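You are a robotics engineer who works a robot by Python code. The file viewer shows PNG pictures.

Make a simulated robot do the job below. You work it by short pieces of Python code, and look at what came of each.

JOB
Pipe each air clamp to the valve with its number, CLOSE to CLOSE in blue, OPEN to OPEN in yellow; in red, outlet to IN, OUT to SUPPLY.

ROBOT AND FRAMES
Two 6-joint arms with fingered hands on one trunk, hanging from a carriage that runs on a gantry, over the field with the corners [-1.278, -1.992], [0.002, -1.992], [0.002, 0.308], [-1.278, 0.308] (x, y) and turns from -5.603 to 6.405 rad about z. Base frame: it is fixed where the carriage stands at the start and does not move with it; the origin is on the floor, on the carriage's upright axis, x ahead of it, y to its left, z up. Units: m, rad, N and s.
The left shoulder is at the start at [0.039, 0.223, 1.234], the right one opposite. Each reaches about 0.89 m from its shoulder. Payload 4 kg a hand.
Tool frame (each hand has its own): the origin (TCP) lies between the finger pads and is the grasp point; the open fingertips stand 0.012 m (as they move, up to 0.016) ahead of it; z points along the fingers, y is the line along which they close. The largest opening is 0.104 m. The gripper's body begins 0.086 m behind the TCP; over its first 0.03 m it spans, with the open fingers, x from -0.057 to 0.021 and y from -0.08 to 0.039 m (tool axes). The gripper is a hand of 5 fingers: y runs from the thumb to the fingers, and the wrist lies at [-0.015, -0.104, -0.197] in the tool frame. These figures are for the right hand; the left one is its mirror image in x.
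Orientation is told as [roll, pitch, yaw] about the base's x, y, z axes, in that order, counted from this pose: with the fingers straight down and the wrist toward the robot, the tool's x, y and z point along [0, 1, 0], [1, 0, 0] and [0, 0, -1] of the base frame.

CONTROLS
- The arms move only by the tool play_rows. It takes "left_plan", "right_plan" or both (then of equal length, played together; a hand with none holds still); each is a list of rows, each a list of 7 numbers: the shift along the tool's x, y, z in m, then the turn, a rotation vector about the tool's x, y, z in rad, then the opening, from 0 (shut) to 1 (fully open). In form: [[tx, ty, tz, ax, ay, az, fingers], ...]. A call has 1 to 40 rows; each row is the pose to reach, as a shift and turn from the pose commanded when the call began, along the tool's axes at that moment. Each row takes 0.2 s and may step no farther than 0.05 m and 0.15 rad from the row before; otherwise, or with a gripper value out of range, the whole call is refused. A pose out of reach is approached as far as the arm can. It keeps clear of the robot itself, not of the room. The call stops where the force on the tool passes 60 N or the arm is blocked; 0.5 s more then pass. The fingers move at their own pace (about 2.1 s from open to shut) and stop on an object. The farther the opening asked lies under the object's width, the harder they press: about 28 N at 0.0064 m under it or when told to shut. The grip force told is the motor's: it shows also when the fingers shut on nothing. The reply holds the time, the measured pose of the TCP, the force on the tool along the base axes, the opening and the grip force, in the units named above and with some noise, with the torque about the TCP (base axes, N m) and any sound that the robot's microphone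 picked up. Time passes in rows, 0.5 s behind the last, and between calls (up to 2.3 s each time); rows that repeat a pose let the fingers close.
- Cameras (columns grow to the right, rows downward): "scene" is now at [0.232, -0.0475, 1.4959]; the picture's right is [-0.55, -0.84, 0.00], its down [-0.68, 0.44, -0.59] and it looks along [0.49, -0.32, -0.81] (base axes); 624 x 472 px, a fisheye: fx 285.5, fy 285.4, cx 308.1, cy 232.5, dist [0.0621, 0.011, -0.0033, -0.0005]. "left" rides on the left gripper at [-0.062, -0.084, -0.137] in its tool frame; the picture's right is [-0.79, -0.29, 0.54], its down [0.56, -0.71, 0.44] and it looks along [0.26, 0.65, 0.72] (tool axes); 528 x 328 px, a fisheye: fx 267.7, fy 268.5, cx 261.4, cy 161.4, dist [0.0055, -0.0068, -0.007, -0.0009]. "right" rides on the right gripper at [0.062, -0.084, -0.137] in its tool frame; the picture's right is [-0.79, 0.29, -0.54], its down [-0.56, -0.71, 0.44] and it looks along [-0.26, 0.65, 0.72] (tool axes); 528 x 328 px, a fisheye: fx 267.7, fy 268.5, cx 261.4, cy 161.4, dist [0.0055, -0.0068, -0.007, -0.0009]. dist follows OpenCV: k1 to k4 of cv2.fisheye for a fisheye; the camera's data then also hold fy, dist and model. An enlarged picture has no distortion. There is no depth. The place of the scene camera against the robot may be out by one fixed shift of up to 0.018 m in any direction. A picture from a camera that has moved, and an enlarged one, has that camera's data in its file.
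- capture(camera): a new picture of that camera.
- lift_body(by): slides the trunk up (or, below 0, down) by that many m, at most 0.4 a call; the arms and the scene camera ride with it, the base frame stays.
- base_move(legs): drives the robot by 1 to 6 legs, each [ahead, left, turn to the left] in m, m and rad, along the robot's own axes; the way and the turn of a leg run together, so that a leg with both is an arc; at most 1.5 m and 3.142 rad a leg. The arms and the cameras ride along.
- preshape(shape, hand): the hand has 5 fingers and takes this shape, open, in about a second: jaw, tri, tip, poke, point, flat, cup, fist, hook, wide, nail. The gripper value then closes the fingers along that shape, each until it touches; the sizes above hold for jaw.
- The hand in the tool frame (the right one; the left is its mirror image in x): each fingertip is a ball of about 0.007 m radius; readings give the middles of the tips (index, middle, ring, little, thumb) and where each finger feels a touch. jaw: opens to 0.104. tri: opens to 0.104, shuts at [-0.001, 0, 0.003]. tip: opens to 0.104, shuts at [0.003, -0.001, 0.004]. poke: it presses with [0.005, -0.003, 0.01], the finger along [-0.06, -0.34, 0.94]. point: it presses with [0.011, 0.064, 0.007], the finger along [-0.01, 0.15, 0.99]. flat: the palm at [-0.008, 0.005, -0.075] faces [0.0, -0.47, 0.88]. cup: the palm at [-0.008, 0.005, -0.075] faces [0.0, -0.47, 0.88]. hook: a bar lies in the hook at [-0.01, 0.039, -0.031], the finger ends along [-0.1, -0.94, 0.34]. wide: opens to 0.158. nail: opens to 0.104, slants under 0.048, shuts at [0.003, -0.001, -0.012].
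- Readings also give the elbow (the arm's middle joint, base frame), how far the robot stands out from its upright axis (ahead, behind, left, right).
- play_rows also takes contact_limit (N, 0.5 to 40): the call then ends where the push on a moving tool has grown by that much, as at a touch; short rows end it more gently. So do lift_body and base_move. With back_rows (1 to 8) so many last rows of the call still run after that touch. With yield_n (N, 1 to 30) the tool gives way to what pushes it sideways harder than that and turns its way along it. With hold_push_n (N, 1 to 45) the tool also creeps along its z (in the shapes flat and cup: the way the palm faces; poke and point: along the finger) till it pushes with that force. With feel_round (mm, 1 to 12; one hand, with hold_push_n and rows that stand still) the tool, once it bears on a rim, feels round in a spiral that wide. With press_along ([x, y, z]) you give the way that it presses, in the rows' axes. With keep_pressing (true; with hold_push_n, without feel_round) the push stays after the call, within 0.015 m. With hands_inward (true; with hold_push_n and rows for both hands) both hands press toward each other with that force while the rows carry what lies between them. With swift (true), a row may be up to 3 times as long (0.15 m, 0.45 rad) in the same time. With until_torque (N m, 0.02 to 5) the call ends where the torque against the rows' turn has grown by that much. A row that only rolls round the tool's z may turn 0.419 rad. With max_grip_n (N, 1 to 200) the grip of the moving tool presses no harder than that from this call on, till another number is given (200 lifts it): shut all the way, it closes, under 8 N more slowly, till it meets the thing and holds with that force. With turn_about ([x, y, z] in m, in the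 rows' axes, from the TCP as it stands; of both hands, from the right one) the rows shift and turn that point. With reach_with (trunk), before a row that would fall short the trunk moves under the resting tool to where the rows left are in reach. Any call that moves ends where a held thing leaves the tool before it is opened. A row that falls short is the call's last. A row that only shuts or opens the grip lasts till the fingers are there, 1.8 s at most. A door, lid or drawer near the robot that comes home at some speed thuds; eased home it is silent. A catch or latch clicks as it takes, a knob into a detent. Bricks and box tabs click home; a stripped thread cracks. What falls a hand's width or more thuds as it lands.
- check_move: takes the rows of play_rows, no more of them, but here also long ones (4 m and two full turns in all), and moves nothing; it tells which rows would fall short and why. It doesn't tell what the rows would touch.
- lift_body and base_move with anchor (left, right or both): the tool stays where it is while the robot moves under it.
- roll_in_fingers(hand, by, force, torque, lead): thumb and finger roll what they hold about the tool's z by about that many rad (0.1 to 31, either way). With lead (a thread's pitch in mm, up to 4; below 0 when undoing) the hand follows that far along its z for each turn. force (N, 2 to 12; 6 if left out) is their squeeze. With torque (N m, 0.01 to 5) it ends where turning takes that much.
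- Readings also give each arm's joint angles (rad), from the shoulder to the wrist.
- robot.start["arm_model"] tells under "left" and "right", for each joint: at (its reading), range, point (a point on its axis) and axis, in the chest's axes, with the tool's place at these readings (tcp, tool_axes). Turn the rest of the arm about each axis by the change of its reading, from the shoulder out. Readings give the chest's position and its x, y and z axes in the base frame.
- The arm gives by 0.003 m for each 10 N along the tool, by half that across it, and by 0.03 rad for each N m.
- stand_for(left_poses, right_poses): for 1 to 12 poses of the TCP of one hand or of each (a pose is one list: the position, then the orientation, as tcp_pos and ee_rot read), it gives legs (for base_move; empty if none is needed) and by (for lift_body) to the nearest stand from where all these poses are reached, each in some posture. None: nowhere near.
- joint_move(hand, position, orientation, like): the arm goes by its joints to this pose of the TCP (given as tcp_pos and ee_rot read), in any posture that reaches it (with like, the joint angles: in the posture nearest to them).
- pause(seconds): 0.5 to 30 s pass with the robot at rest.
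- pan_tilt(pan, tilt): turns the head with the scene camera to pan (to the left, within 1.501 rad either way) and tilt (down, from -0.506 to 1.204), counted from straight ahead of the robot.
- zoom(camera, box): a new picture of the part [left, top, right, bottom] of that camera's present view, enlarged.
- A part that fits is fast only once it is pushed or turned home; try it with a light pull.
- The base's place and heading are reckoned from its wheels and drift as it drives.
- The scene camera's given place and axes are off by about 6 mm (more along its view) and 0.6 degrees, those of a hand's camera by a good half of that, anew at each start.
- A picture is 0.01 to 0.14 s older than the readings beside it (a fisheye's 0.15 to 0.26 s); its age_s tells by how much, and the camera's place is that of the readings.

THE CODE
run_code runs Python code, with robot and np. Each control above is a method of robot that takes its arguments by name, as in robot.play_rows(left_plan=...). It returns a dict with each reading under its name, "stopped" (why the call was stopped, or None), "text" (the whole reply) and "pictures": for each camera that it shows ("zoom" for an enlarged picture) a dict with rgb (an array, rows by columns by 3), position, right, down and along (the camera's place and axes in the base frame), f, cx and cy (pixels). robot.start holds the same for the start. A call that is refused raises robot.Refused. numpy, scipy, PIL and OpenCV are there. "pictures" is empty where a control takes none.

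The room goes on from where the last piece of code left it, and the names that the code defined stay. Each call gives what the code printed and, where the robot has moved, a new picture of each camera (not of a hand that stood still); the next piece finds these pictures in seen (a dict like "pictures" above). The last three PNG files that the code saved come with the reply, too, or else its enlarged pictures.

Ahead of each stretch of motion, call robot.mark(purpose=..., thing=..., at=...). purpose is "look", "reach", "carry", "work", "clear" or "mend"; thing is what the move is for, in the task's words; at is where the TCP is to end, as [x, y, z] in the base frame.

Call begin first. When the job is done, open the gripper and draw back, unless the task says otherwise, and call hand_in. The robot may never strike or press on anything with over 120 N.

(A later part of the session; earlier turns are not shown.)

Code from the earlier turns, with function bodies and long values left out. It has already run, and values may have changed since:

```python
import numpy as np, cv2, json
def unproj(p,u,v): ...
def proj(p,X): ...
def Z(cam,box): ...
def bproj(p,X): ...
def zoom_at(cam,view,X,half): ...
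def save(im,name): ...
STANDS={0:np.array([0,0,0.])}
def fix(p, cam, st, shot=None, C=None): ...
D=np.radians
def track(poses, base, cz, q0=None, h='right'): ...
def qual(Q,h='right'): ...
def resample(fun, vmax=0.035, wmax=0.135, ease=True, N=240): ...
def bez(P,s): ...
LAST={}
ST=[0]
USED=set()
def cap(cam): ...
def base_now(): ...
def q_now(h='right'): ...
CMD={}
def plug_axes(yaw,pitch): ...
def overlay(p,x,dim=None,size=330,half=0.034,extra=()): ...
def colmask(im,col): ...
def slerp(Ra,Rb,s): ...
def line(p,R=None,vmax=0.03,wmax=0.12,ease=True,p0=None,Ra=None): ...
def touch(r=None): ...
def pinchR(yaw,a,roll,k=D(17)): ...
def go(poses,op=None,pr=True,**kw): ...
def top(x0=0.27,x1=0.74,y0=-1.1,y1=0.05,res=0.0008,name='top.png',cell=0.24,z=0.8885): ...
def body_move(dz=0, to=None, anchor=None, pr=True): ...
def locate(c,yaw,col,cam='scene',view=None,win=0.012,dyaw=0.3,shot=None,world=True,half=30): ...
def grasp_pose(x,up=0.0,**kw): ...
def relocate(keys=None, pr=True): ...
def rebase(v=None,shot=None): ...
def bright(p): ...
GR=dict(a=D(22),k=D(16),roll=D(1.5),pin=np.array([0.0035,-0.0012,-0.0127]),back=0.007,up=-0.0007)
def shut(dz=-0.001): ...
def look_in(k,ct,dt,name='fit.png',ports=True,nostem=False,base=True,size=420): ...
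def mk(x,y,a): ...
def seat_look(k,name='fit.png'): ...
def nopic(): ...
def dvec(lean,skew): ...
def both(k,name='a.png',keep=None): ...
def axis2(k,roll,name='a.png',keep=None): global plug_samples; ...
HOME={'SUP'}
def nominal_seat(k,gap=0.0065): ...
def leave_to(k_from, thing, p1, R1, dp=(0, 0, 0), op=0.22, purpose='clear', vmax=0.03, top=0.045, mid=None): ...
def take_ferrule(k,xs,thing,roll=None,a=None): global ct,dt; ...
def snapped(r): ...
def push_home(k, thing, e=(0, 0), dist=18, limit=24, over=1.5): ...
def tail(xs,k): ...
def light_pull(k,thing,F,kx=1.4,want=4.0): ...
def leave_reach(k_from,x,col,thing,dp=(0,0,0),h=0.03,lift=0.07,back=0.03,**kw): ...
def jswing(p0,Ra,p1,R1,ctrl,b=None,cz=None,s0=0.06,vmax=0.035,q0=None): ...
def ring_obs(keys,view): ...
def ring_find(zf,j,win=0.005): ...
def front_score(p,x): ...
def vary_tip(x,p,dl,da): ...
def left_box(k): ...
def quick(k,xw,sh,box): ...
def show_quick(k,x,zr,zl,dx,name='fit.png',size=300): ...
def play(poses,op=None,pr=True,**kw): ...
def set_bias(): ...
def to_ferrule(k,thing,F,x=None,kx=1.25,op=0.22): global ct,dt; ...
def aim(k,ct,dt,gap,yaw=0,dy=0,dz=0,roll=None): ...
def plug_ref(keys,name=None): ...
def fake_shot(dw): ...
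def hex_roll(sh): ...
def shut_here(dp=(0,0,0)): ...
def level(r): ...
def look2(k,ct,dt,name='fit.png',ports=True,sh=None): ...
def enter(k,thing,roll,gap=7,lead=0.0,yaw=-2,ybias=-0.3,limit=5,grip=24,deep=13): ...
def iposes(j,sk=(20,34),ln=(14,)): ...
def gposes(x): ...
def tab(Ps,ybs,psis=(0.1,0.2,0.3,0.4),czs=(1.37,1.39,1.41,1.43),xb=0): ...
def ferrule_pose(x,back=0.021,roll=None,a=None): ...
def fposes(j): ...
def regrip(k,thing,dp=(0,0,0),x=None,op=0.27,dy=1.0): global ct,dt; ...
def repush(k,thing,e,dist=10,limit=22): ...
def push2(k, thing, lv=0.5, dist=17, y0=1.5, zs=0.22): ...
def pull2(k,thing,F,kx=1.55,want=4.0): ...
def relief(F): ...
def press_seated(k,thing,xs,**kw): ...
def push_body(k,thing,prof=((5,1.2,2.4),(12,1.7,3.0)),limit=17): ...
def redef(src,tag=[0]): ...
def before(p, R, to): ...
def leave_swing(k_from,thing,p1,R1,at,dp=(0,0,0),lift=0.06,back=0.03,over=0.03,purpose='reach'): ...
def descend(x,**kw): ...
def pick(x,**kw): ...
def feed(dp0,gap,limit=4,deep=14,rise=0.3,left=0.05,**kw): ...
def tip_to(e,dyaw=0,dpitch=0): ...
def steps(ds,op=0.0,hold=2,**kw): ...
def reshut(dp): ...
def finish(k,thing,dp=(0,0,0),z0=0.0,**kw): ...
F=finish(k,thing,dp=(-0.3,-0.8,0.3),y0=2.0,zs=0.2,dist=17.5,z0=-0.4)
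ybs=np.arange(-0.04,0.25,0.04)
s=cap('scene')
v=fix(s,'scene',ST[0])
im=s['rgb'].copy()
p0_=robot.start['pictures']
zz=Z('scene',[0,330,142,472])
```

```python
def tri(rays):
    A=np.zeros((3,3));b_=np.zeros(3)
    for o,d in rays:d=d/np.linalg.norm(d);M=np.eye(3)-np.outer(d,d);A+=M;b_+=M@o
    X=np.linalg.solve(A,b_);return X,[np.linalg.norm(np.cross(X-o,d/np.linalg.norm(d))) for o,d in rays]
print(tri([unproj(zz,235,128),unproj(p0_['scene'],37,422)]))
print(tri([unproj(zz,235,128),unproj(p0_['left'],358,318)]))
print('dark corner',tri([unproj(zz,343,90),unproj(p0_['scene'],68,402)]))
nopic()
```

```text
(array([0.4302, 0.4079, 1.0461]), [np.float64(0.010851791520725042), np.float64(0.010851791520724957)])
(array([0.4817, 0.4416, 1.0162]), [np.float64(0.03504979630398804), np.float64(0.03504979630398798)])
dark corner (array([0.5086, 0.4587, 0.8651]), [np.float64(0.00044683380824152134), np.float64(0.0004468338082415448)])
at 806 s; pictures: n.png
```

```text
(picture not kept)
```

```python
print(LAST['left_elbow'],LAST['left_tcp_pos'])
to=np.array([0.0,0.12,0.28]);G,RG=ferrule_pose(nominal_seat('c2O'));p1,R1=before(G+[-0.03,0,0.10],RG,to);print(p1)
p0=CMD['p']+relief(F);Rn=CMD['R'].copy();q=p0+[0,0,0.0015]
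robot.mark(purpose='reach',thing='yellow plug in clamp 2 OPEN, to press it home',at=G.tolist())
poses=[(p0,Rn),(q,Rn)]+resample(lambda s:(bez([q,q+[-0.005,0,0.055],p1],s),slerp(Rn,R1,s)),0.022,0.1,N=20)
r=go(poses,0.22,pr=False);print(r['time'],r['stopped'],r['right_ft_force'])
body_move(to=to);sh,v=relocate()
k='c2O';xs=seat_look(k);set_bias();top(0.29,0.74,-0.55,0.06,res=0.0007)
```

```text
[0.2528, -0.0477, 1.2206] [0.5847, -0.1764, 1.1524]
[ 0.6399 -0.4888  1.0122]
808.0 None [-1.1, -0.4, -0.5]
t 810.8 stop None | tcp [ 0.6391 -0.0525  1.0127] F [-0.3, 0.4, -0.2] w 0.0222 g 0.1 q [ 0.53 -0.06  1.28 -0.56 -1.83  2.23] cz 1.419
   base [-0.      0.1198  0.279 ]
   aim-meas [ 0.9  1.2 -1. ] [ 3.8 -3.   0.8]
stand 8 ports ['c1C', 'c1O', 'v1C', 'v2C', 'v1O', 'IN', 'AIR'] drift mm [ 0.2 -2.1  1. ] was [-1.  -0.7  1.2] rms px 0.28
seat c2O gap mm 5.8 yz [-1.3 -0.3] | inl,yaw,pitch [(1.0, 3.0, 1.0), (1.0, 2.8, -0.1), (0.84, 2.9, 0.6)]
   aim minus true, mm [ 1.5 -0.2 -0.3]
at 811 s; pictures: scene, right, left, fit.png, top.png
```

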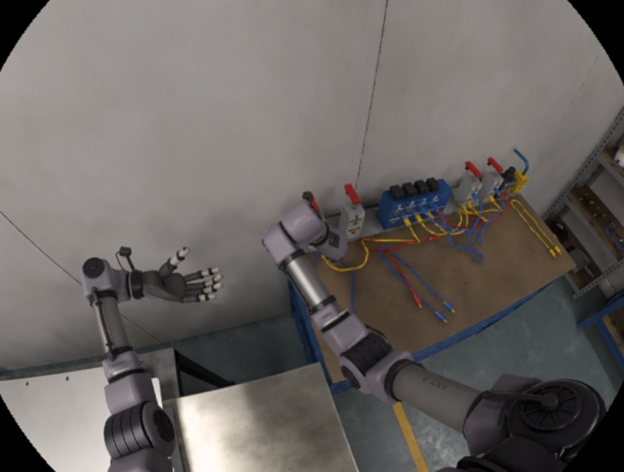

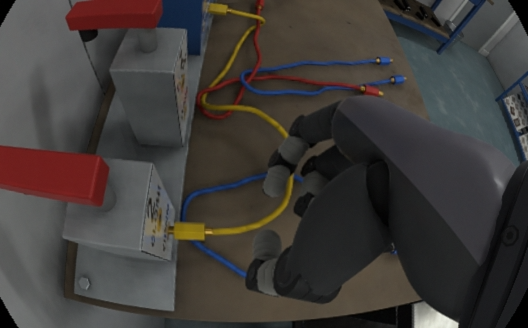

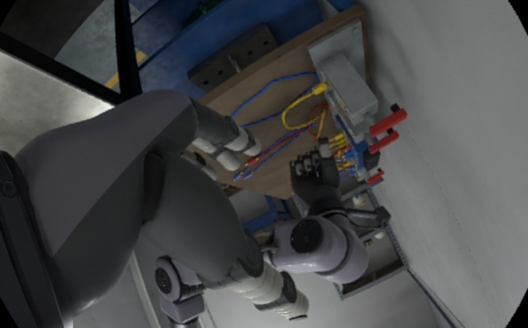

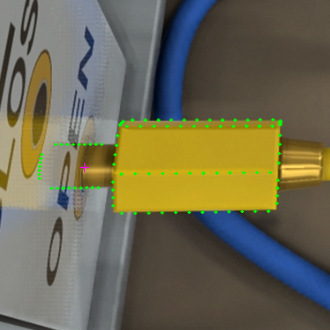

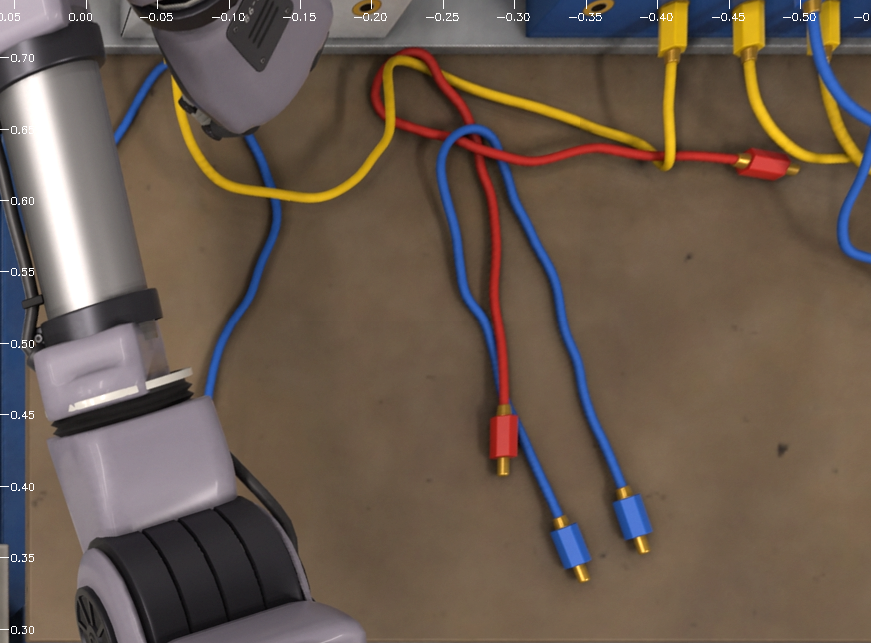

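```python
def press_seated(k,thing,xs,z0=0.0,**kw):
    r=take_ferrule(k,xs,thing);lv=level(r);print('level',lv);F=None
    if lv is not None and abs(lv)<2.4:
        F=push2(k,thing,0.7*lv+z0,**kw)
        if k in HOME:F=pull2(k,thing,F)
    both(k);return F
thing='yellow plug in clamp 2 OPEN';F=press_seated(k,thing,xs,y0=1.2,zs=0.2,dist=17)
```

```text
t 814.5  F [-0.1, -1.8, 0.1] w 0.0047 grip 26.3 [[0.0082, 0.001, -0.0065], None, None, None, [0.0028, -0.0069, -0.014]]
level 2.8
at 815 s; pictures: scene, right, a.png
```

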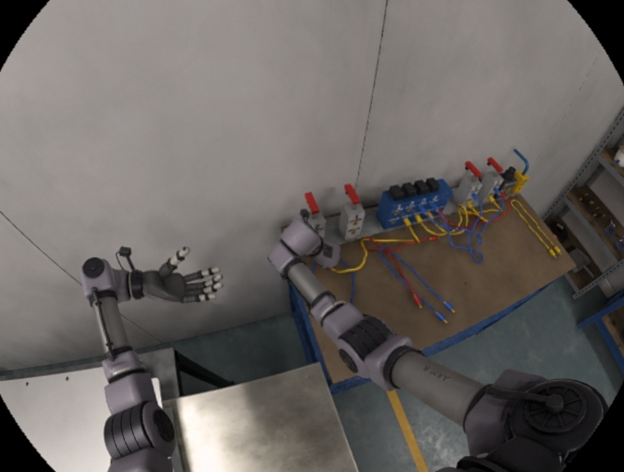

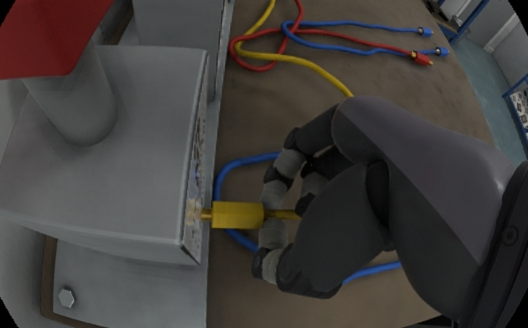

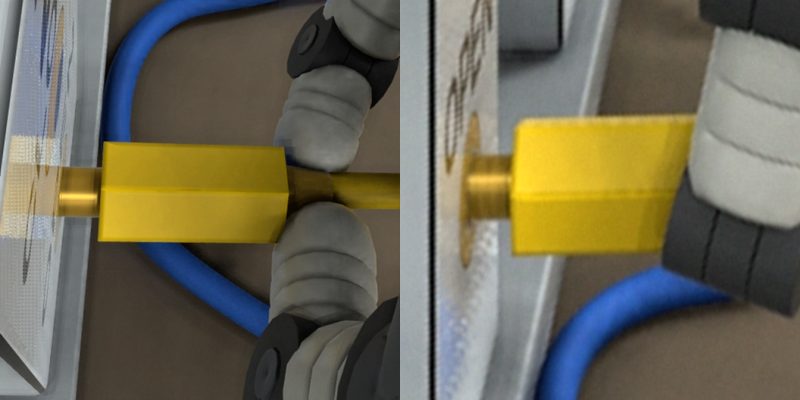

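```python
F=push2(k,thing,0.0,y0=1.2,zs=0.2,dist=17)
if k in HOME:F=pull2(k,thing,F)
both(k)
```

```text
push t 816.7  from [ 7.3 -2.4 -0.7] F [-15.26  -3.02  -0.4 ] grip 27.8 tip [16.5 -0.4 -2.2] ['heard: snap']
glide [-12.4  -2.5  -3.1] t 818.0 F [ 4.24 -1.29 -1.26] grip 27.8 tip [14.2  0.8  0.6]
at 818 s; pictures: scene, right, a.png
```

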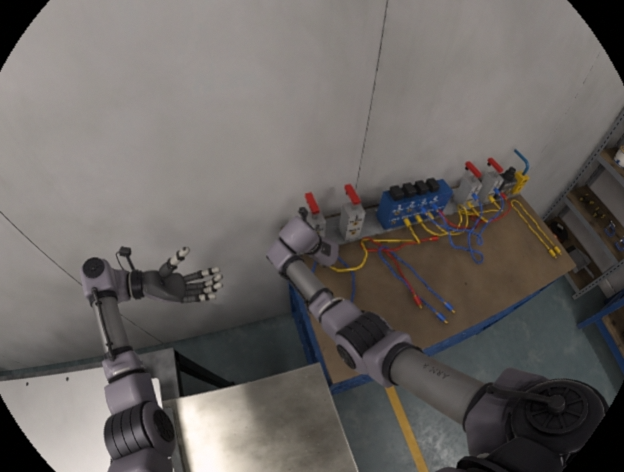

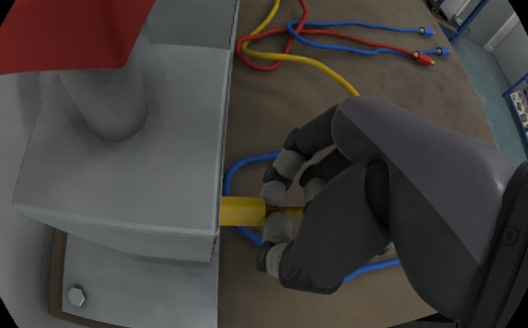

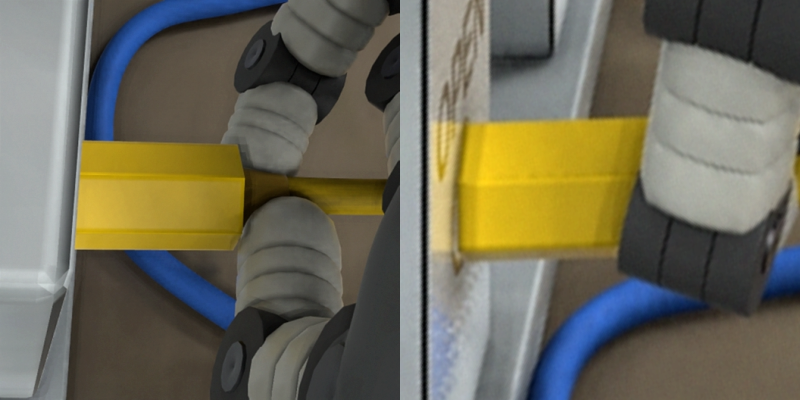

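```python
USED.add('c2O');top(0.59,0.73,-0.34,-0.17,res=0.00025,cell=0.2,name='t1.png')
top(0.58,0.70,-0.52,-0.34,res=0.00028,cell=0.2,name='t2.png')
zz=zoom_at('right',fix(cap('right'),'right',ST[0]),np.array([0.66,-0.25,0.885]),50);save(bright(zz)['rgb'],'t3.png')
```

```text
at 818 s; pictures: t1.png, t2.png, t3.png
```

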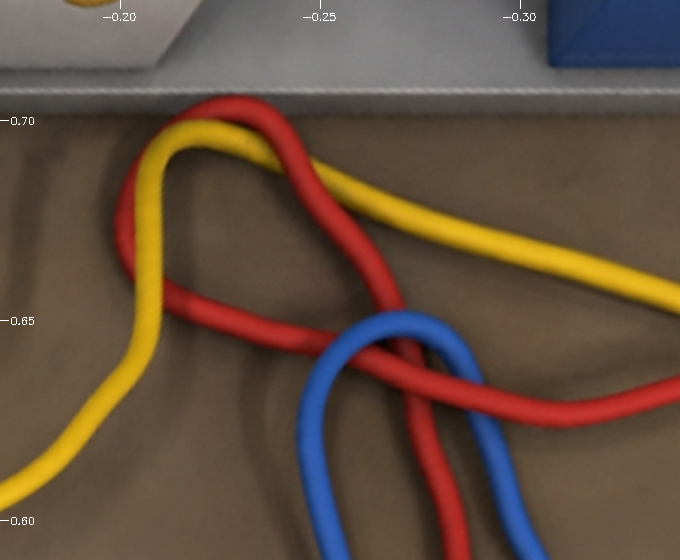

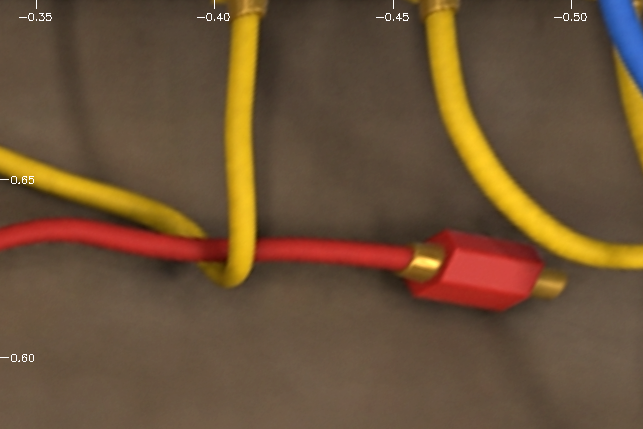

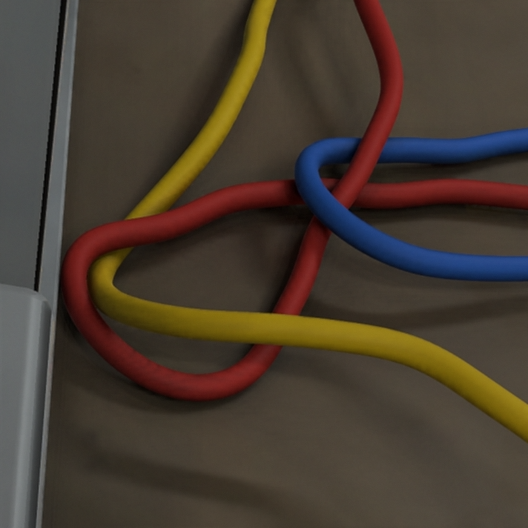

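```python
ybs=np.arange(-0.5,0.41,0.1);print('base y minus plug y',np.round(ybs,1))
for hd in (200,215,230,245,260):
    print('heading',hd)
    G,RG=grasp_pose(mk(0.45,-0.5,hd));tab([[(G+[0,0,0.05],RG),(G,RG)]],ybs-0.5,psis=(0.28,0.5,0.7,0.9,1.1),czs=(1.42,1.50))
nopic()
```

```text
base y minus plug y [-0.5 -0.4 -0.3 -0.2 -0.1 -0.   0.1  0.2  0.3  0.4]
heading 200
0.28  . . . . 1 3 3 4 6 6 |  . . . . 2 6 6 7 7 .
0.50  . . 0 2 5 5 8 9 9 8 |  . . . 3 6 9 9 9 9 6
0.70  . . 3 6 7 9 9 3 . . |  . . . 6 9 9 9 9 9 7
0.90  . 5 8 9 9 9 . . . . |  . . 8 9 9 9 9 4 2 4
1.10  . 9 9 9 9 . . . . . |  . 8 9 9 9 7 2 . . .
heading 215
0.28  . . . . 1 1 0 1 2 3 |  . . . . . 5 4 4 4 .
0.50  . . . 2 3 2 4 8 9 9 |  . . . . 6 6 6 8 9 6
0.70  . . 4 5 4 7 9 7 . . |  . . . 6 8 9 9 9 9 7
0.90  . . 8 7 9 9 2 . . . |  . . 8 9 9 9 9 6 4 5
1.10  . 9 9 9 9 . . . . . |  . . 9 9 9 9 3 0 . .
heading 230
0.28  . . . . 1 . . . . 0 |  . . . . . 4 2 2 2 .
0.50  . . . 2 1 . 0 3 6 7 |  . . . . 5 4 3 4 6 6
0.70  . . . 3 1 3 7 9 3 0 |  . . . 6 6 5 8 9 9 8
0.90  . . 6 4 6 9 7 . . . |  . . . 8 8 9 9 8 5 5
1.10  . 8 7 8 9 4 . . . . |  . . 9 9 9 9 5 1 0 2
heading 245
0.28  . . . . 0 . . . . . |  . . . . . . 1 0 0 .
0.50  . . . . . . . . 3 5 |  . . . . . 2 1 2 3 5
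0.70  . . . 1 . . 3 7 6 1 |  . . . . 3 2 4 7 9 9
0.90  . . 4 1 2 6 9 . . . |  . . . 6 5 7 9 9 6 5
1.10  . . 4 4 9 9 . . . . |  . . 4 7 9 9 8 2 0 1
heading 260
0.28  . . . . . . . . . . |  . . . . . . 0 . . 1
0.50  . . . . . . . . 0 3 |  . . . . . 0 . . 1 3
0.70  . . . 0 . . . 4 8 . |  . . . . 2 0 1 4 7 9
0.90  . . . . . 1 7 . . . |  . . . 4 2 3 7 9 7 5
1.10  . . 2 1 4 9 . . . . |  . . . 4 5 9 9 3 0 0
at 818 s; pictures: n.png
```

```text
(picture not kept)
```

```python
GR.update(a=D(15),back=0.007)
x1,z=locate(np.array([0.435,-0.293]),D(180),'r',win=0.012);x1[3]%=2*np.pi;b,cz=base_now();print(qual(track(gposes(x1),b,cz)))
assert abs(x1[0]-0.435)<0.006
x1=leave_reach('c2O',x1,'r','red hose for outlet and IN',dp=relief(F),lift=0.06,h=0.035)
```

```text
plug scene [ 0.4341 -0.2929  0.8883] yaw 179.2 pitch -0.4 inl 0.80 score 1.27
(np.float64(0.74), 0.14)
rows 28 qual (np.float64(0.37), 0.25)
[[0.679, -0.052, 0.919], [0.654, -0.06, 0.952], [0.629, -0.077, 0.964], [0.604, -0.098, 0.971], [0.58, -0.121, 0.975], [0.555, -0.147, 0.978], [0.528, -0.178, 0.978], [0.499, -0.214, 0.974], [0.464, -0.261, 0.958], [0.441, -0.293, 0.907]]
t 824.6  F [-0.4, 0.0, 0.5] []
   camera pose - aim mm [0.7 1.7 0.9] [-1.7  1.7 -0.2]
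plug right [ 0.4349 -0.2942  0.8883] yaw 181.8 pitch -0.6 inl 0.74 score 1.22
   vs scene mm [ 0.7 -1.3 -0. ] deg 2.6
at 825 s; pictures: scene, right, fit.png
```

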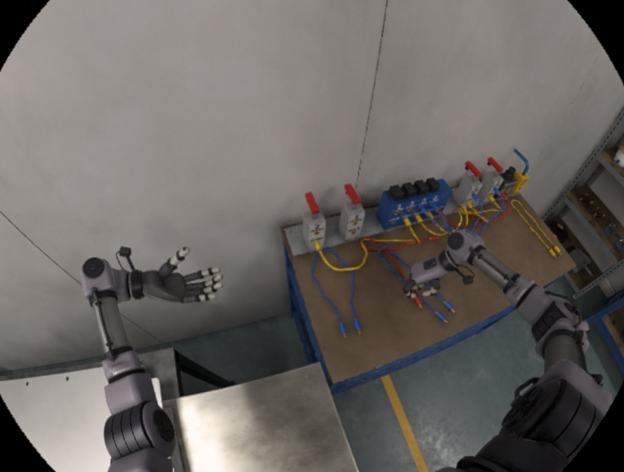

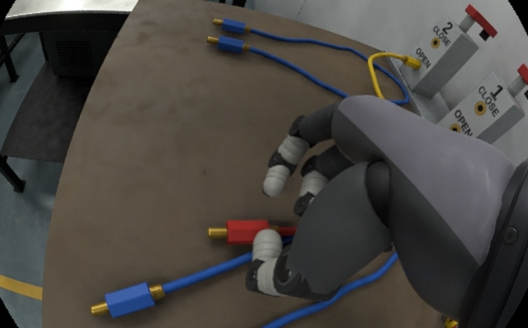

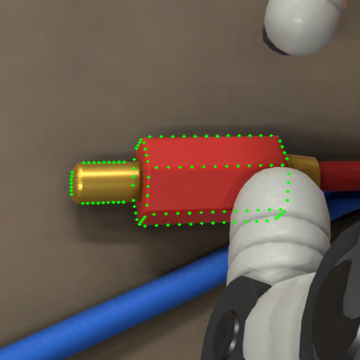

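```python
zz=fix(zoom_at('right',fix(cap('right'),'right',ST[0]),x1[:3]+[-0.012,-0.012,-0.004],60),'right',ST[0])
d,l,u=plug_axes(x1[3],0);S_=np.arange(-0.01,0.0451,0.005);Tt=np.arange(0.004,0.045,0.0003)
for s in S_:
    P=x1[:3]+d*s+l*Tt[:,None];P[:,2]=0.8835;uv=bproj(zz,P).astype(np.float32);c=cv2.remap(zz['rgb'],uv[None,:,0],uv[None,:,1],cv2.INTER_LINEAR);m=colmask(c,'b')[0]>0.5
    print('%.0f'%(s*1000),np.round(Tt[m][[0,-1]]*1000,1) if m.any() else None)
G,RG=grasp_pose(x1);T=np.array(LAST['right_fingertips']);Pw=G+T@RG.T-x1[:3];print(np.round(np.c_[Pw@d,Pw@l,Pw[:,2]]*1000,1))
nopic()
```

```text
-10 None
-5 None
0 [13.6 19.9]
5 [15.4 21.7]
10 [17.2 23.5]
15 [19.  25.3]
20 [20.8 27.1]
25 [22.6 28.9]
30 [24.4 30.7]
35 [26.2 32.5]
40 [28.  34.3]
45 [29.8 36.1]
[[-10.  -19.3  -3.5]
 [-26.7   8.6  26.5]
 [-41.7  18.   31.5]
 [-56.3  27.7  33.6]
 [ -3.2  18.9  -2.5]]
at 825 s; pictures: n.png
```

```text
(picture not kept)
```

```python
G,RG=grasp_pose(x1,up=0.0012);p0=CMD['p'].copy();Ra=CMD['R'].copy();A=G+d*0.026-l*0.006
poses=resample(lambda s:(bez([p0,A+[0,0,0.024],A+[0,0,0.012],A],s),slerp(Ra,RG,min(1,1.6*s))),0.011,0.09,N=20)
poses+=[(G+d*a/1000-l*b_/1000,RG) for a,b_ in((20,4.6),(13,3.8),(6,3.3),(1,3),(0,2.5),(0,2.5),(0,2.5))]
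r=go(poses,None,pr=False);print('t',r['time'],r['stopped'] or '','tcp',r['right_tcp_pos'],'aim',np.round(G,4),'mean F',r.get('right_mean force'),'T',r['right_torque']);touch()
zz=Z('right',[170,140,360,300]);save(bright(zz)['rgb'],'r.png')
```

```text
t 827.9  tcp [0.4416, -0.2933, 0.8751] aim [ 0.4422 -0.2939  0.8733] mean F [-5.78, 0.47, 11.83] T [-0.02, -0.14, -0.03]
   tips [[0.007, 0.0168, -0.0123], [-0.01, -0.0037, -0.0465], [0.0011, -0.0197, -0.0128]] touch [[0.0031, 0.0167, -0.0057], [-0.0115, 0.007, -0.0244], None, None, [-0.0033, -0.0136, -0.012]]
at 828 s; pictures: scene, right, r.png
```

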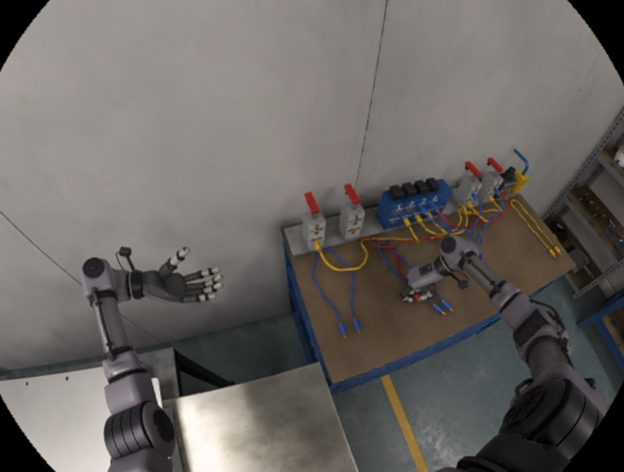

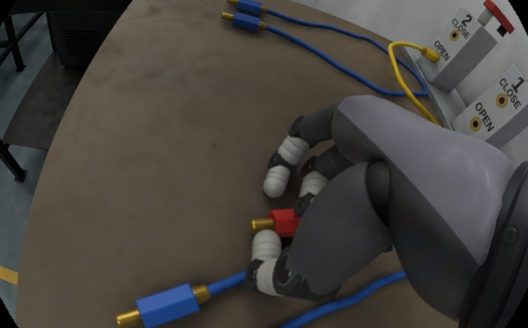

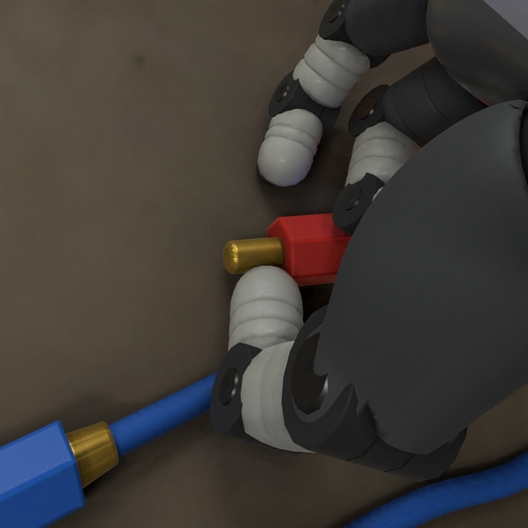

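```python
pa=CMD['p'].copy();Ra=CMD['R'].copy();pinw=pa+Ra@GR['pin'];R5=pinchR(x1[3],D(3),GR['roll'],GR['k'])
robot.mark(purpose='mend',thing='blue strand beside the red plug',at=(pa+l*0.012).tolist())
def pp(dl,dz,R,ds=0):return (pinw+l*dl/1000+d*ds/1000+[0,0,dz/1000]-R@GR['pin'],R)
poses=[pp(0,1.0,slerp(Ra,R5,0.5)),pp(0,1.5,R5),pp(4,1.5,R5,1),pp(9,1.5,R5,2),pp(14,1.5,R5,3),pp(14,2,R5,3),pp(11,14,R5,0),pp(6,26,slerp(R5,Ra,0.5),-12),pp(2,30,Ra,-24)]
r=go(poses,None,pr=False);print('t',r['time'],r['stopped'] or '',r['right_ft_force'],r.get('right_touch'))
xg=x1.copy();xg[:3]-=d*0.025;v=rebase();x2,z=locate(xg[:2],xg[3],'r',cam='right',view=v,win=0.012,dyaw=0.35,world=False,half=60);x2[3]%=2*np.pi
save(overlay(bright(z),x2,size=400,half=0.045),'fit.png')
```

```text
t 830.2  [0.2, -0.2, -0.3] None
plug right [ 0.4472 -0.3078  0.8883] yaw 183.2 pitch -0.1 inl 0.49 score 1.07
at 830 s; pictures: scene, right, fit.png
```

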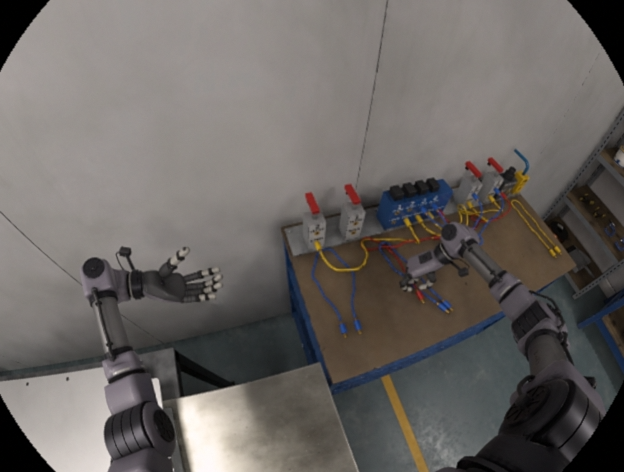

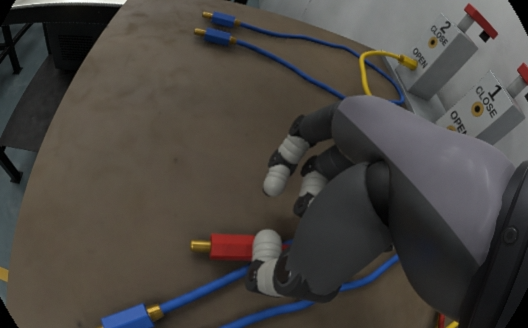

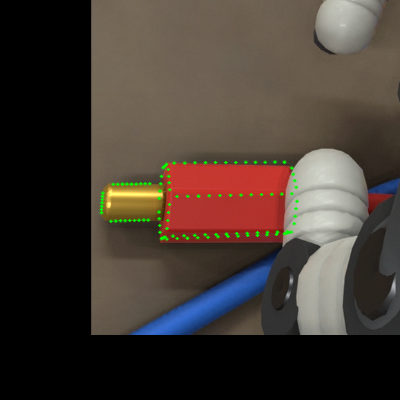

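```python
x1=x2.copy();zz=fix(zoom_at('right',fix(cap('right'),'right',ST[0]),x1[:3]+[-0.012,-0.012,-0.004],60),'right',ST[0]);d,l,u=plug_axes(x1[3],0)
for s in np.arange(-0.01,0.0251,0.005):
    P=x1[:3]+d*s+l*Tt[:,None];P[:,2]=0.8835;uv=bproj(zz,P).astype(np.float32);c=cv2.remap(zz['rgb'],uv[None,:,0],uv[None,:,1],cv2.INTER_LINEAR);m=colmask(c,'b')[0]>0.5
    print('%.0f'%(s*1000),np.round(Tt[m][[0,-1]]*1000,1) if m.any() else None)
T=np.array(LAST['right_fingertips']);Ts=np.array([[0.007,0.0095,-0.0145],[-0.0115,0.007,-0.0244],[-0.001,-0.0122,-0.0145]])
for ro in (-8,1.5,10):
    G,RG=grasp_pose(x1,roll=D(ro),a=D(11),back=0.004,up=0.0);f=lambda T:(lambda Pw:np.round(np.c_[Pw@d,Pw@l,Pw[:,2]+0.0083]*1000,1).tolist())(G+T@RG.T-x1[:3]);print(ro,'open',f(T[[0,4]]),'shut',f(Ts))
print(x1);nopic()
```

```text
-10 [11.5 44.8]
-5 [13.9 20.2]
0 [16.  22.6]
5 [18.4 24.7]
10 [20.5 27.1]
15 [22.9 29.2]
20 [25.  31.6]
25 [27.4 34. ]
-8 open [[-7.8, -19.5, 1.5], [1.2, 17.5, 8.9]] shut [[-5.5, -11.3, 5.3], [-23.0, -2.5, 13.3], [-4.0, 11.5, 8.8]]
1.5 open [[-7.8, -19.8, 4.8], [1.2, 17.9, 5.9]] shut [[-5.5, -11.2, 7.1], [-23.0, -1.2, 13.6], [-4.0, 11.9, 6.8]]
10 open [[-7.8, -19.7, 7.7], [1.2, 17.8, 3.3]] shut [[-5.5, -10.8, 8.8], [-23.0, 0.1, 13.7], [-4.0, 12.0, 5.0]]
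[ 0.4472 -0.3078  0.8883  3.1968 -0.0017  0.1253]
at 830 s; pictures: n.png
```

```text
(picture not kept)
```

```python
kw=dict(roll=D(-7),a=D(11),back=0.004);G,RG=grasp_pose(x1,up=0.004,**kw);G=G-l*0.0008
robot.mark(purpose='reach',thing='red hose for outlet and IN',at=G.tolist());p0=CMD['p'].copy();Ra=CMD['R'].copy()
poses=resample(lambda s:(bez([p0,G+[0,0,0.03],G+[0,0,0.018],G],s),slerp(Ra,RG,min(1,1.6*s))),0.009,0.09,N=20)+[(G,RG)]*2
r=go(poses,0.18,pr=False);print('t',r['time'],r['stopped'] or '','tcp',r['right_tcp_pos'],'aim',np.round(G,4),'mean F',r.get('right_mean force'),'T',r['right_torque']);touch()
zz=Z('right',[170,140,360,300]);save(bright(zz)['rgb'],'r.png')
```

```text
t 832.3  tcp [0.4526, -0.3087, 0.8768] aim [ 0.4525 -0.3086  0.8763] mean F [-1.26, 0.23, 4.36] T [0.05, -0.03, 0.02]
   tips [[0.0077, 0.0154, -0.012], [-0.01, -0.0037, -0.0465], [0.0014, -0.018, -0.0124]] touch [[0.0033, 0.0188, -0.0056], None, None, None, None]
at 832 s; pictures: scene, right, r.png
```

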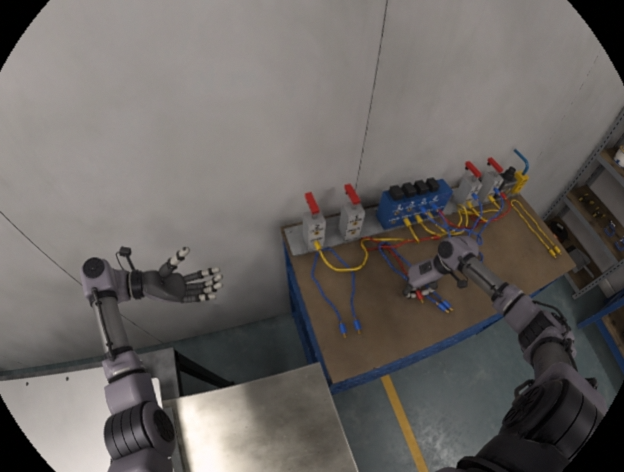

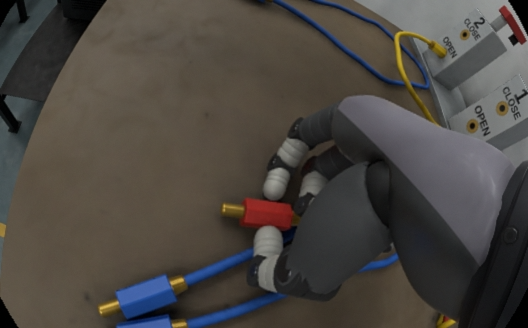

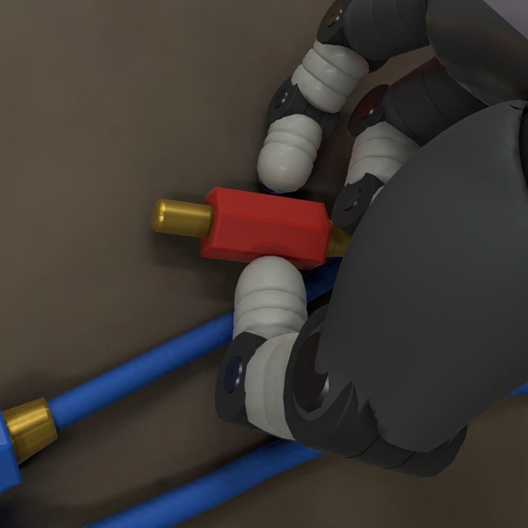

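```python
r=shut(dz=-0.0012);k='AIR';dt=dvec(11,24);ct=np.array([0.003,-0.0013,-0.0135])+dt*0.004
c_,d_=look_in(k,ct,dt,ports=False,base=False,size=360)
```

```text
t 834.3  tcp [0.4537, -0.3093, 0.8756] F [-2.1, -0.9, 5.8] [-2.25, -1.84, 5.88] w 0.0104 grip 27.9 []
   tips [[0.0072, 0.009, -0.0135], [-0.0093, -0.0036, -0.0571], [-0.0014, -0.013, -0.0148]] touch [[0.0035, 0.0056, -0.0114], None, None, None, [0.0003, -0.0092, -0.0136]]
held [  5.   -3.1 -10.8] tip [ 29.1 -13.1  -4.2] lean 14.2 skew 22.6 | tip rel port [-290.5  726.9  -39.4] yaw,pitch [-177.4   -3.3] [(0.82, 0.85, -3.3), (0.82, 0.83, -3.3), (0.82, 0.8, -3.4)]
at 834 s; pictures: scene, right, fit.png
```

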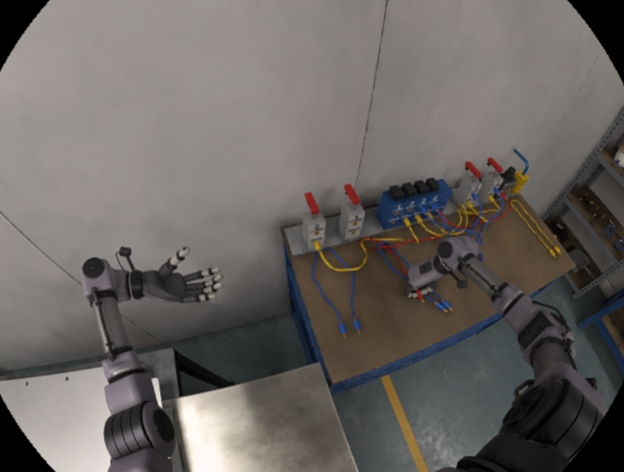

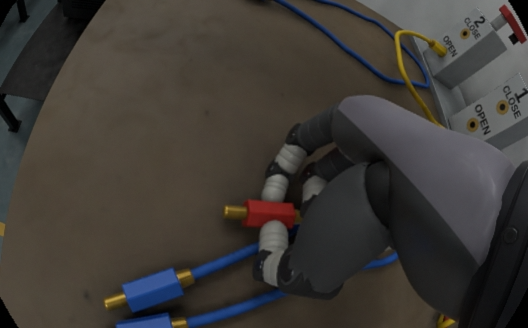

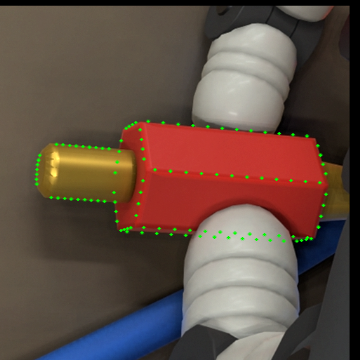

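```python
ct,dt=c_,d_;thing='red hose for outlet and IN'
def hold_pose(P,hd,pitch=0,roll=-3):
    R=pinchR(D(hd),D(11+pitch),D(roll),GR['k']);return np.array(P,float)-R@GR['pin'],R
def flow(keys,vmax=0.03,wmax=0.12):
    P=[CMD['p'].copy()]+[a for a,b_ in keys];Rs=[CMD['R'].copy(),keys[-1][1]]
    return resample(lambda s:(bez(P,s),slerp(Rs[0],Rs[1],s)),vmax,wmax,N=40)
p1,R1=hold_pose((0.34,-0.15,0.99),156,14);poses=flow([(CMD['p']+[-0.01,0,0.06],None),(p1,R1)],vmax=0.025)
b,cz=base_now();print(len(poses),qual(track(poses+[hold_pose((0.28,0.0,1.05),143,17)],b,cz,q_now())))
robot.mark(purpose='work',thing='red hose: draw it out of the tangle',at=p1.tolist())
r=go(poses+poses[-1:]*2,0.0,pr=False);print('t',r['time'],r['stopped'] or '','F',r['right_mean force'],'grip',r['right_grip_force']);touch()
top(0.29,0.74,-0.55,0.06,res=0.0008)
```

```text
11 (-9, 9)
NOT PLAYED: right hand would fall short: row 7, 8, 9, 10, 11, 12, 13 (row 7: the arm can't take that pose from this posture; short by 0.008 m and 0.017 rad; the last pose is in reach with the trunk moved by 0.05 m; with reach_with the robot looks for a place from which the rows are in reach)
right fingertips at the last pose, as now bent (base frame): [[0.345, -0.141, 0.988], [0.364, -0.167, 1.024], [0.375, -0.182, 1.025], [0.384, -0.196, 1.025], [0.335, -0.162, 0.99]]
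Traceback (most recent call last):
  File "code331", line 10, in <module>
    r=go(poses+poses[-1:]*2,0.0,pr=False);print('t',r['time'],r['stopped'] or '','F',r['right_mean force'],'grip',r['right_grip_force']);touch()
  File "code38", line 5, in go
    print('NOT PLAYED:',t);raise RuntimeError('check failed')
                           ^^^^^^^^^^^^^^^^^^^^^^^^^^^^^^^^^^
RuntimeError: check failed
at 834 s; pictures: scene
```

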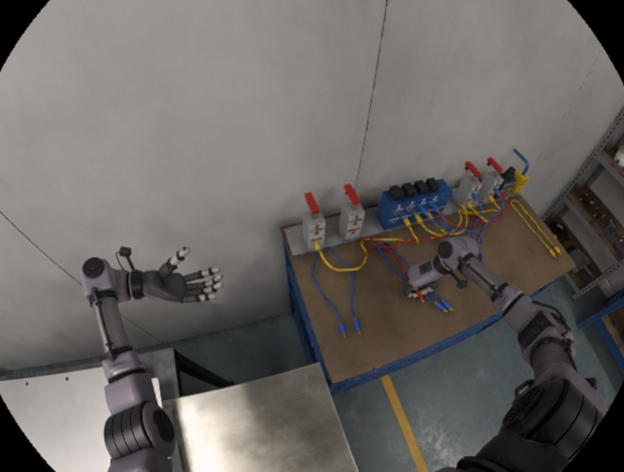

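```python
b,cz=base_now()
for P_,hd in (((0.34,-0.15,0.99),156),((0.30,-0.05,1.01),148),((0.28,0.03,1.02),140),((0.33,0.08,1.02),130),((0.33,-0.28,0.99),190),((0.33,-0.30,0.99),210)):
    print(P_,hd,[[round(float(qual(track([hold_pose(P_,hd,pt_)],b,c_z))[0]),2) for pt_ in(0,8,16)] for c_z in(1.46,1.50,1.54)])
nopic()
```

```text
(0.34, -0.15, 0.99) 156 [[0.28, 0.32, 0.38], [0.38, 0.43, 0.5], [0.5, 0.55, 0.63]]
(0.3, -0.05, 1.01) 148 [[0.06, 0.09, 0.13], [0.18, 0.21, 0.25], [0.31, 0.34, 0.38]]
(0.28, 0.03, 1.02) 140 [[-9.0, 0.06, 0.07], [0.02, 0.16, 0.19], [0.08, 0.21, 0.31]]
(0.33, 0.08, 1.02) 130 [[-9.0, -9.0, 0.04], [-9.0, -9.0, 0.09], [-9.0, 0.02, 0.14]]
(0.33, -0.28, 0.99) 190 [[-9.0, -9.0, 0.47], [0.29, 0.49, 0.66], [0.51, 0.64, 0.67]]
(0.33, -0.3, 0.99) 210 [[-9.0, 0.42, 0.63], [0.48, 0.64, 0.49], [0.65, 0.62, 0.43]]
at 834 s; pictures: n.png
```

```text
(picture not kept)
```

```python
p1,R1=hold_pose((0.33,-0.12,0.99),153,14);robot.mark(purpose='work',thing='red hose: draw it out of the tangle',at=p1.tolist())
body_move(dz=0.10);touch()
poses=line(p1,R1,vmax=0.025);b,cz=base_now();print(len(poses),qual(track(poses,b,cz,q_now())))
r=go(poses+poses[-1:]*2,0.0,pr=False);print('t',r['time'],r['stopped'] or '','F',r['right_mean force'],'grip',r['right_grip_force']);touch()
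top(0.29,0.74,-0.55,0.06,res=0.0008)
```

```text
t 836.0 stop None | tcp [ 0.4523 -0.3091  0.9753] F [1.0, -0.5, -1.1] w 0.009 g 12.8 q [-0.15  0.91  1.4   1.42 -1.22 -1.17] cz 1.52
    right_touch: [[0.0041, 0.0063, -0.0121], -, -, -, [0.0011, -0.0094, -0.0113]]
   aim-meas [ 0.8  0.  -1.1] [-1.1 -1.6 -7.3]
   tips [[0.0073, 0.0103, -0.0124], [-0.0097, -0.0018, -0.0584], [-0.0002, -0.0133, -0.0126]] touch [[0.0041, 0.0063, -0.0121], None, None, None, [0.0011, -0.0094, -0.0113]]
11 (np.float64(0.48), 0.12)
t 839.0  F [0.39, -0.37, -0.35] grip 12.6
   tips [[0.0073, 0.0103, -0.0124], [-0.0097, -0.0018, -0.0584], [-0.0027, -0.0125, -0.0143]] touch [[0.0048, 0.006, -0.0122], None, None, None, [0.0002, -0.0081, -0.0119]]
at 839 s; pictures: scene, right, left, top.png
```

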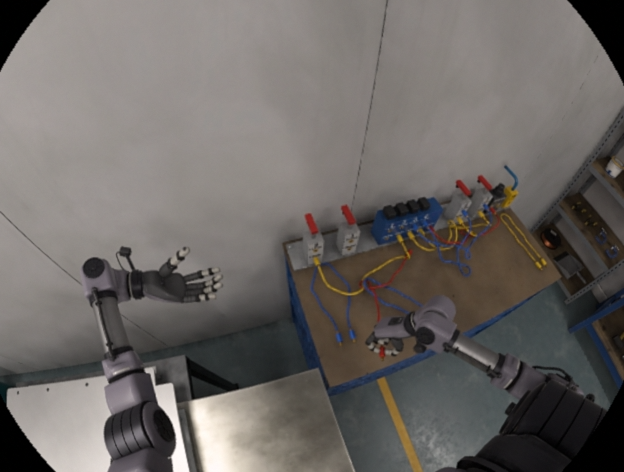

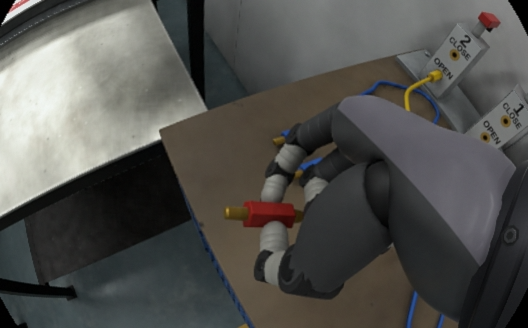

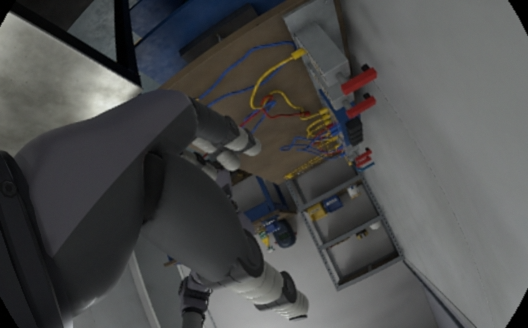

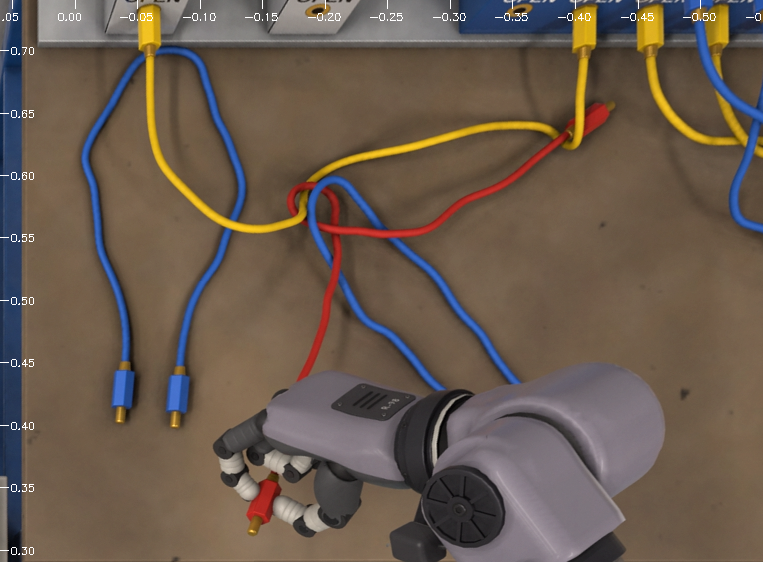

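```python
p1,R1=hold_pose((0.275,0.02,1.03),144,16);poses=line(p1,R1,vmax=0.022);b,cz=base_now();print(len(poses),qual(track(poses,b,cz,q_now())))
r=go(poses+poses[-1:]*2,0.0,pr=False);print('t',r['time'],r['stopped'] or '','F',r['right_mean force'],'grip',r['right_grip_force']);touch()
top(0.29,0.74,-0.55,0.06,res=0.0008)
```

```text
9 (np.float64(0.21), 0.12)
t 841.6  F [0.91, -0.96, -0.79] grip 12.9
   tips [[0.0073, 0.0103, -0.0124], [-0.0097, -0.0018, -0.0584], [-0.0027, -0.0125, -0.0143]] touch [[0.0049, 0.0061, -0.0134], None, None, None, [0.0005, -0.0076, -0.0133]]
at 843 s; pictures: scene, right, top.png
```

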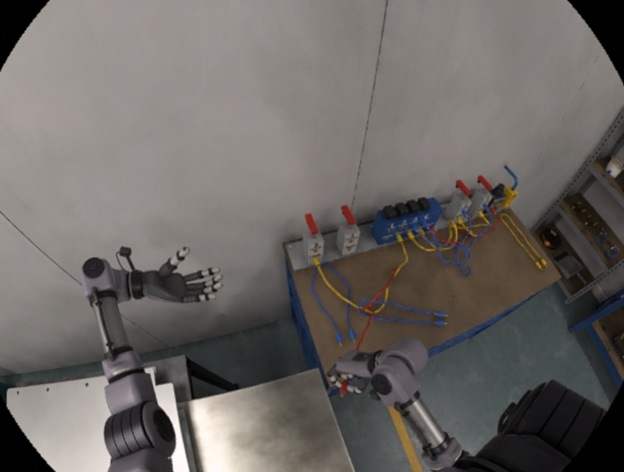

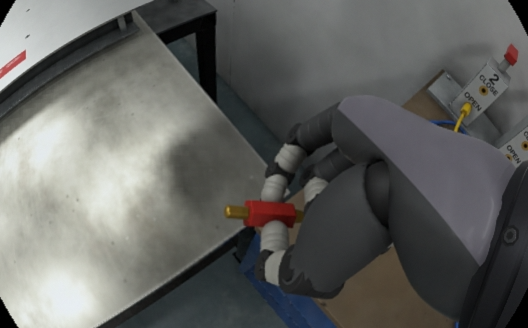

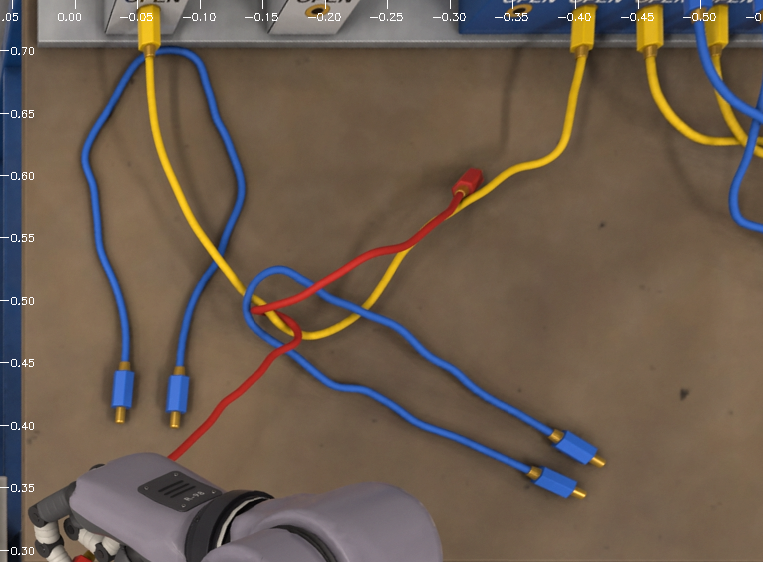

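```python
top(0.42,0.63,-0.36,-0.08,res=0.00033,cell=0.3,name='t1.png')
zz=zoom_at('left',fix(cap('left'),'left',ST[0]),np.array([0.52,-0.2,0.9]),40)
if zz is not None:save(bright(zz)['rgb'],'t3.png')
```

```text
at 843 s; pictures: t1.png, t3.png
```

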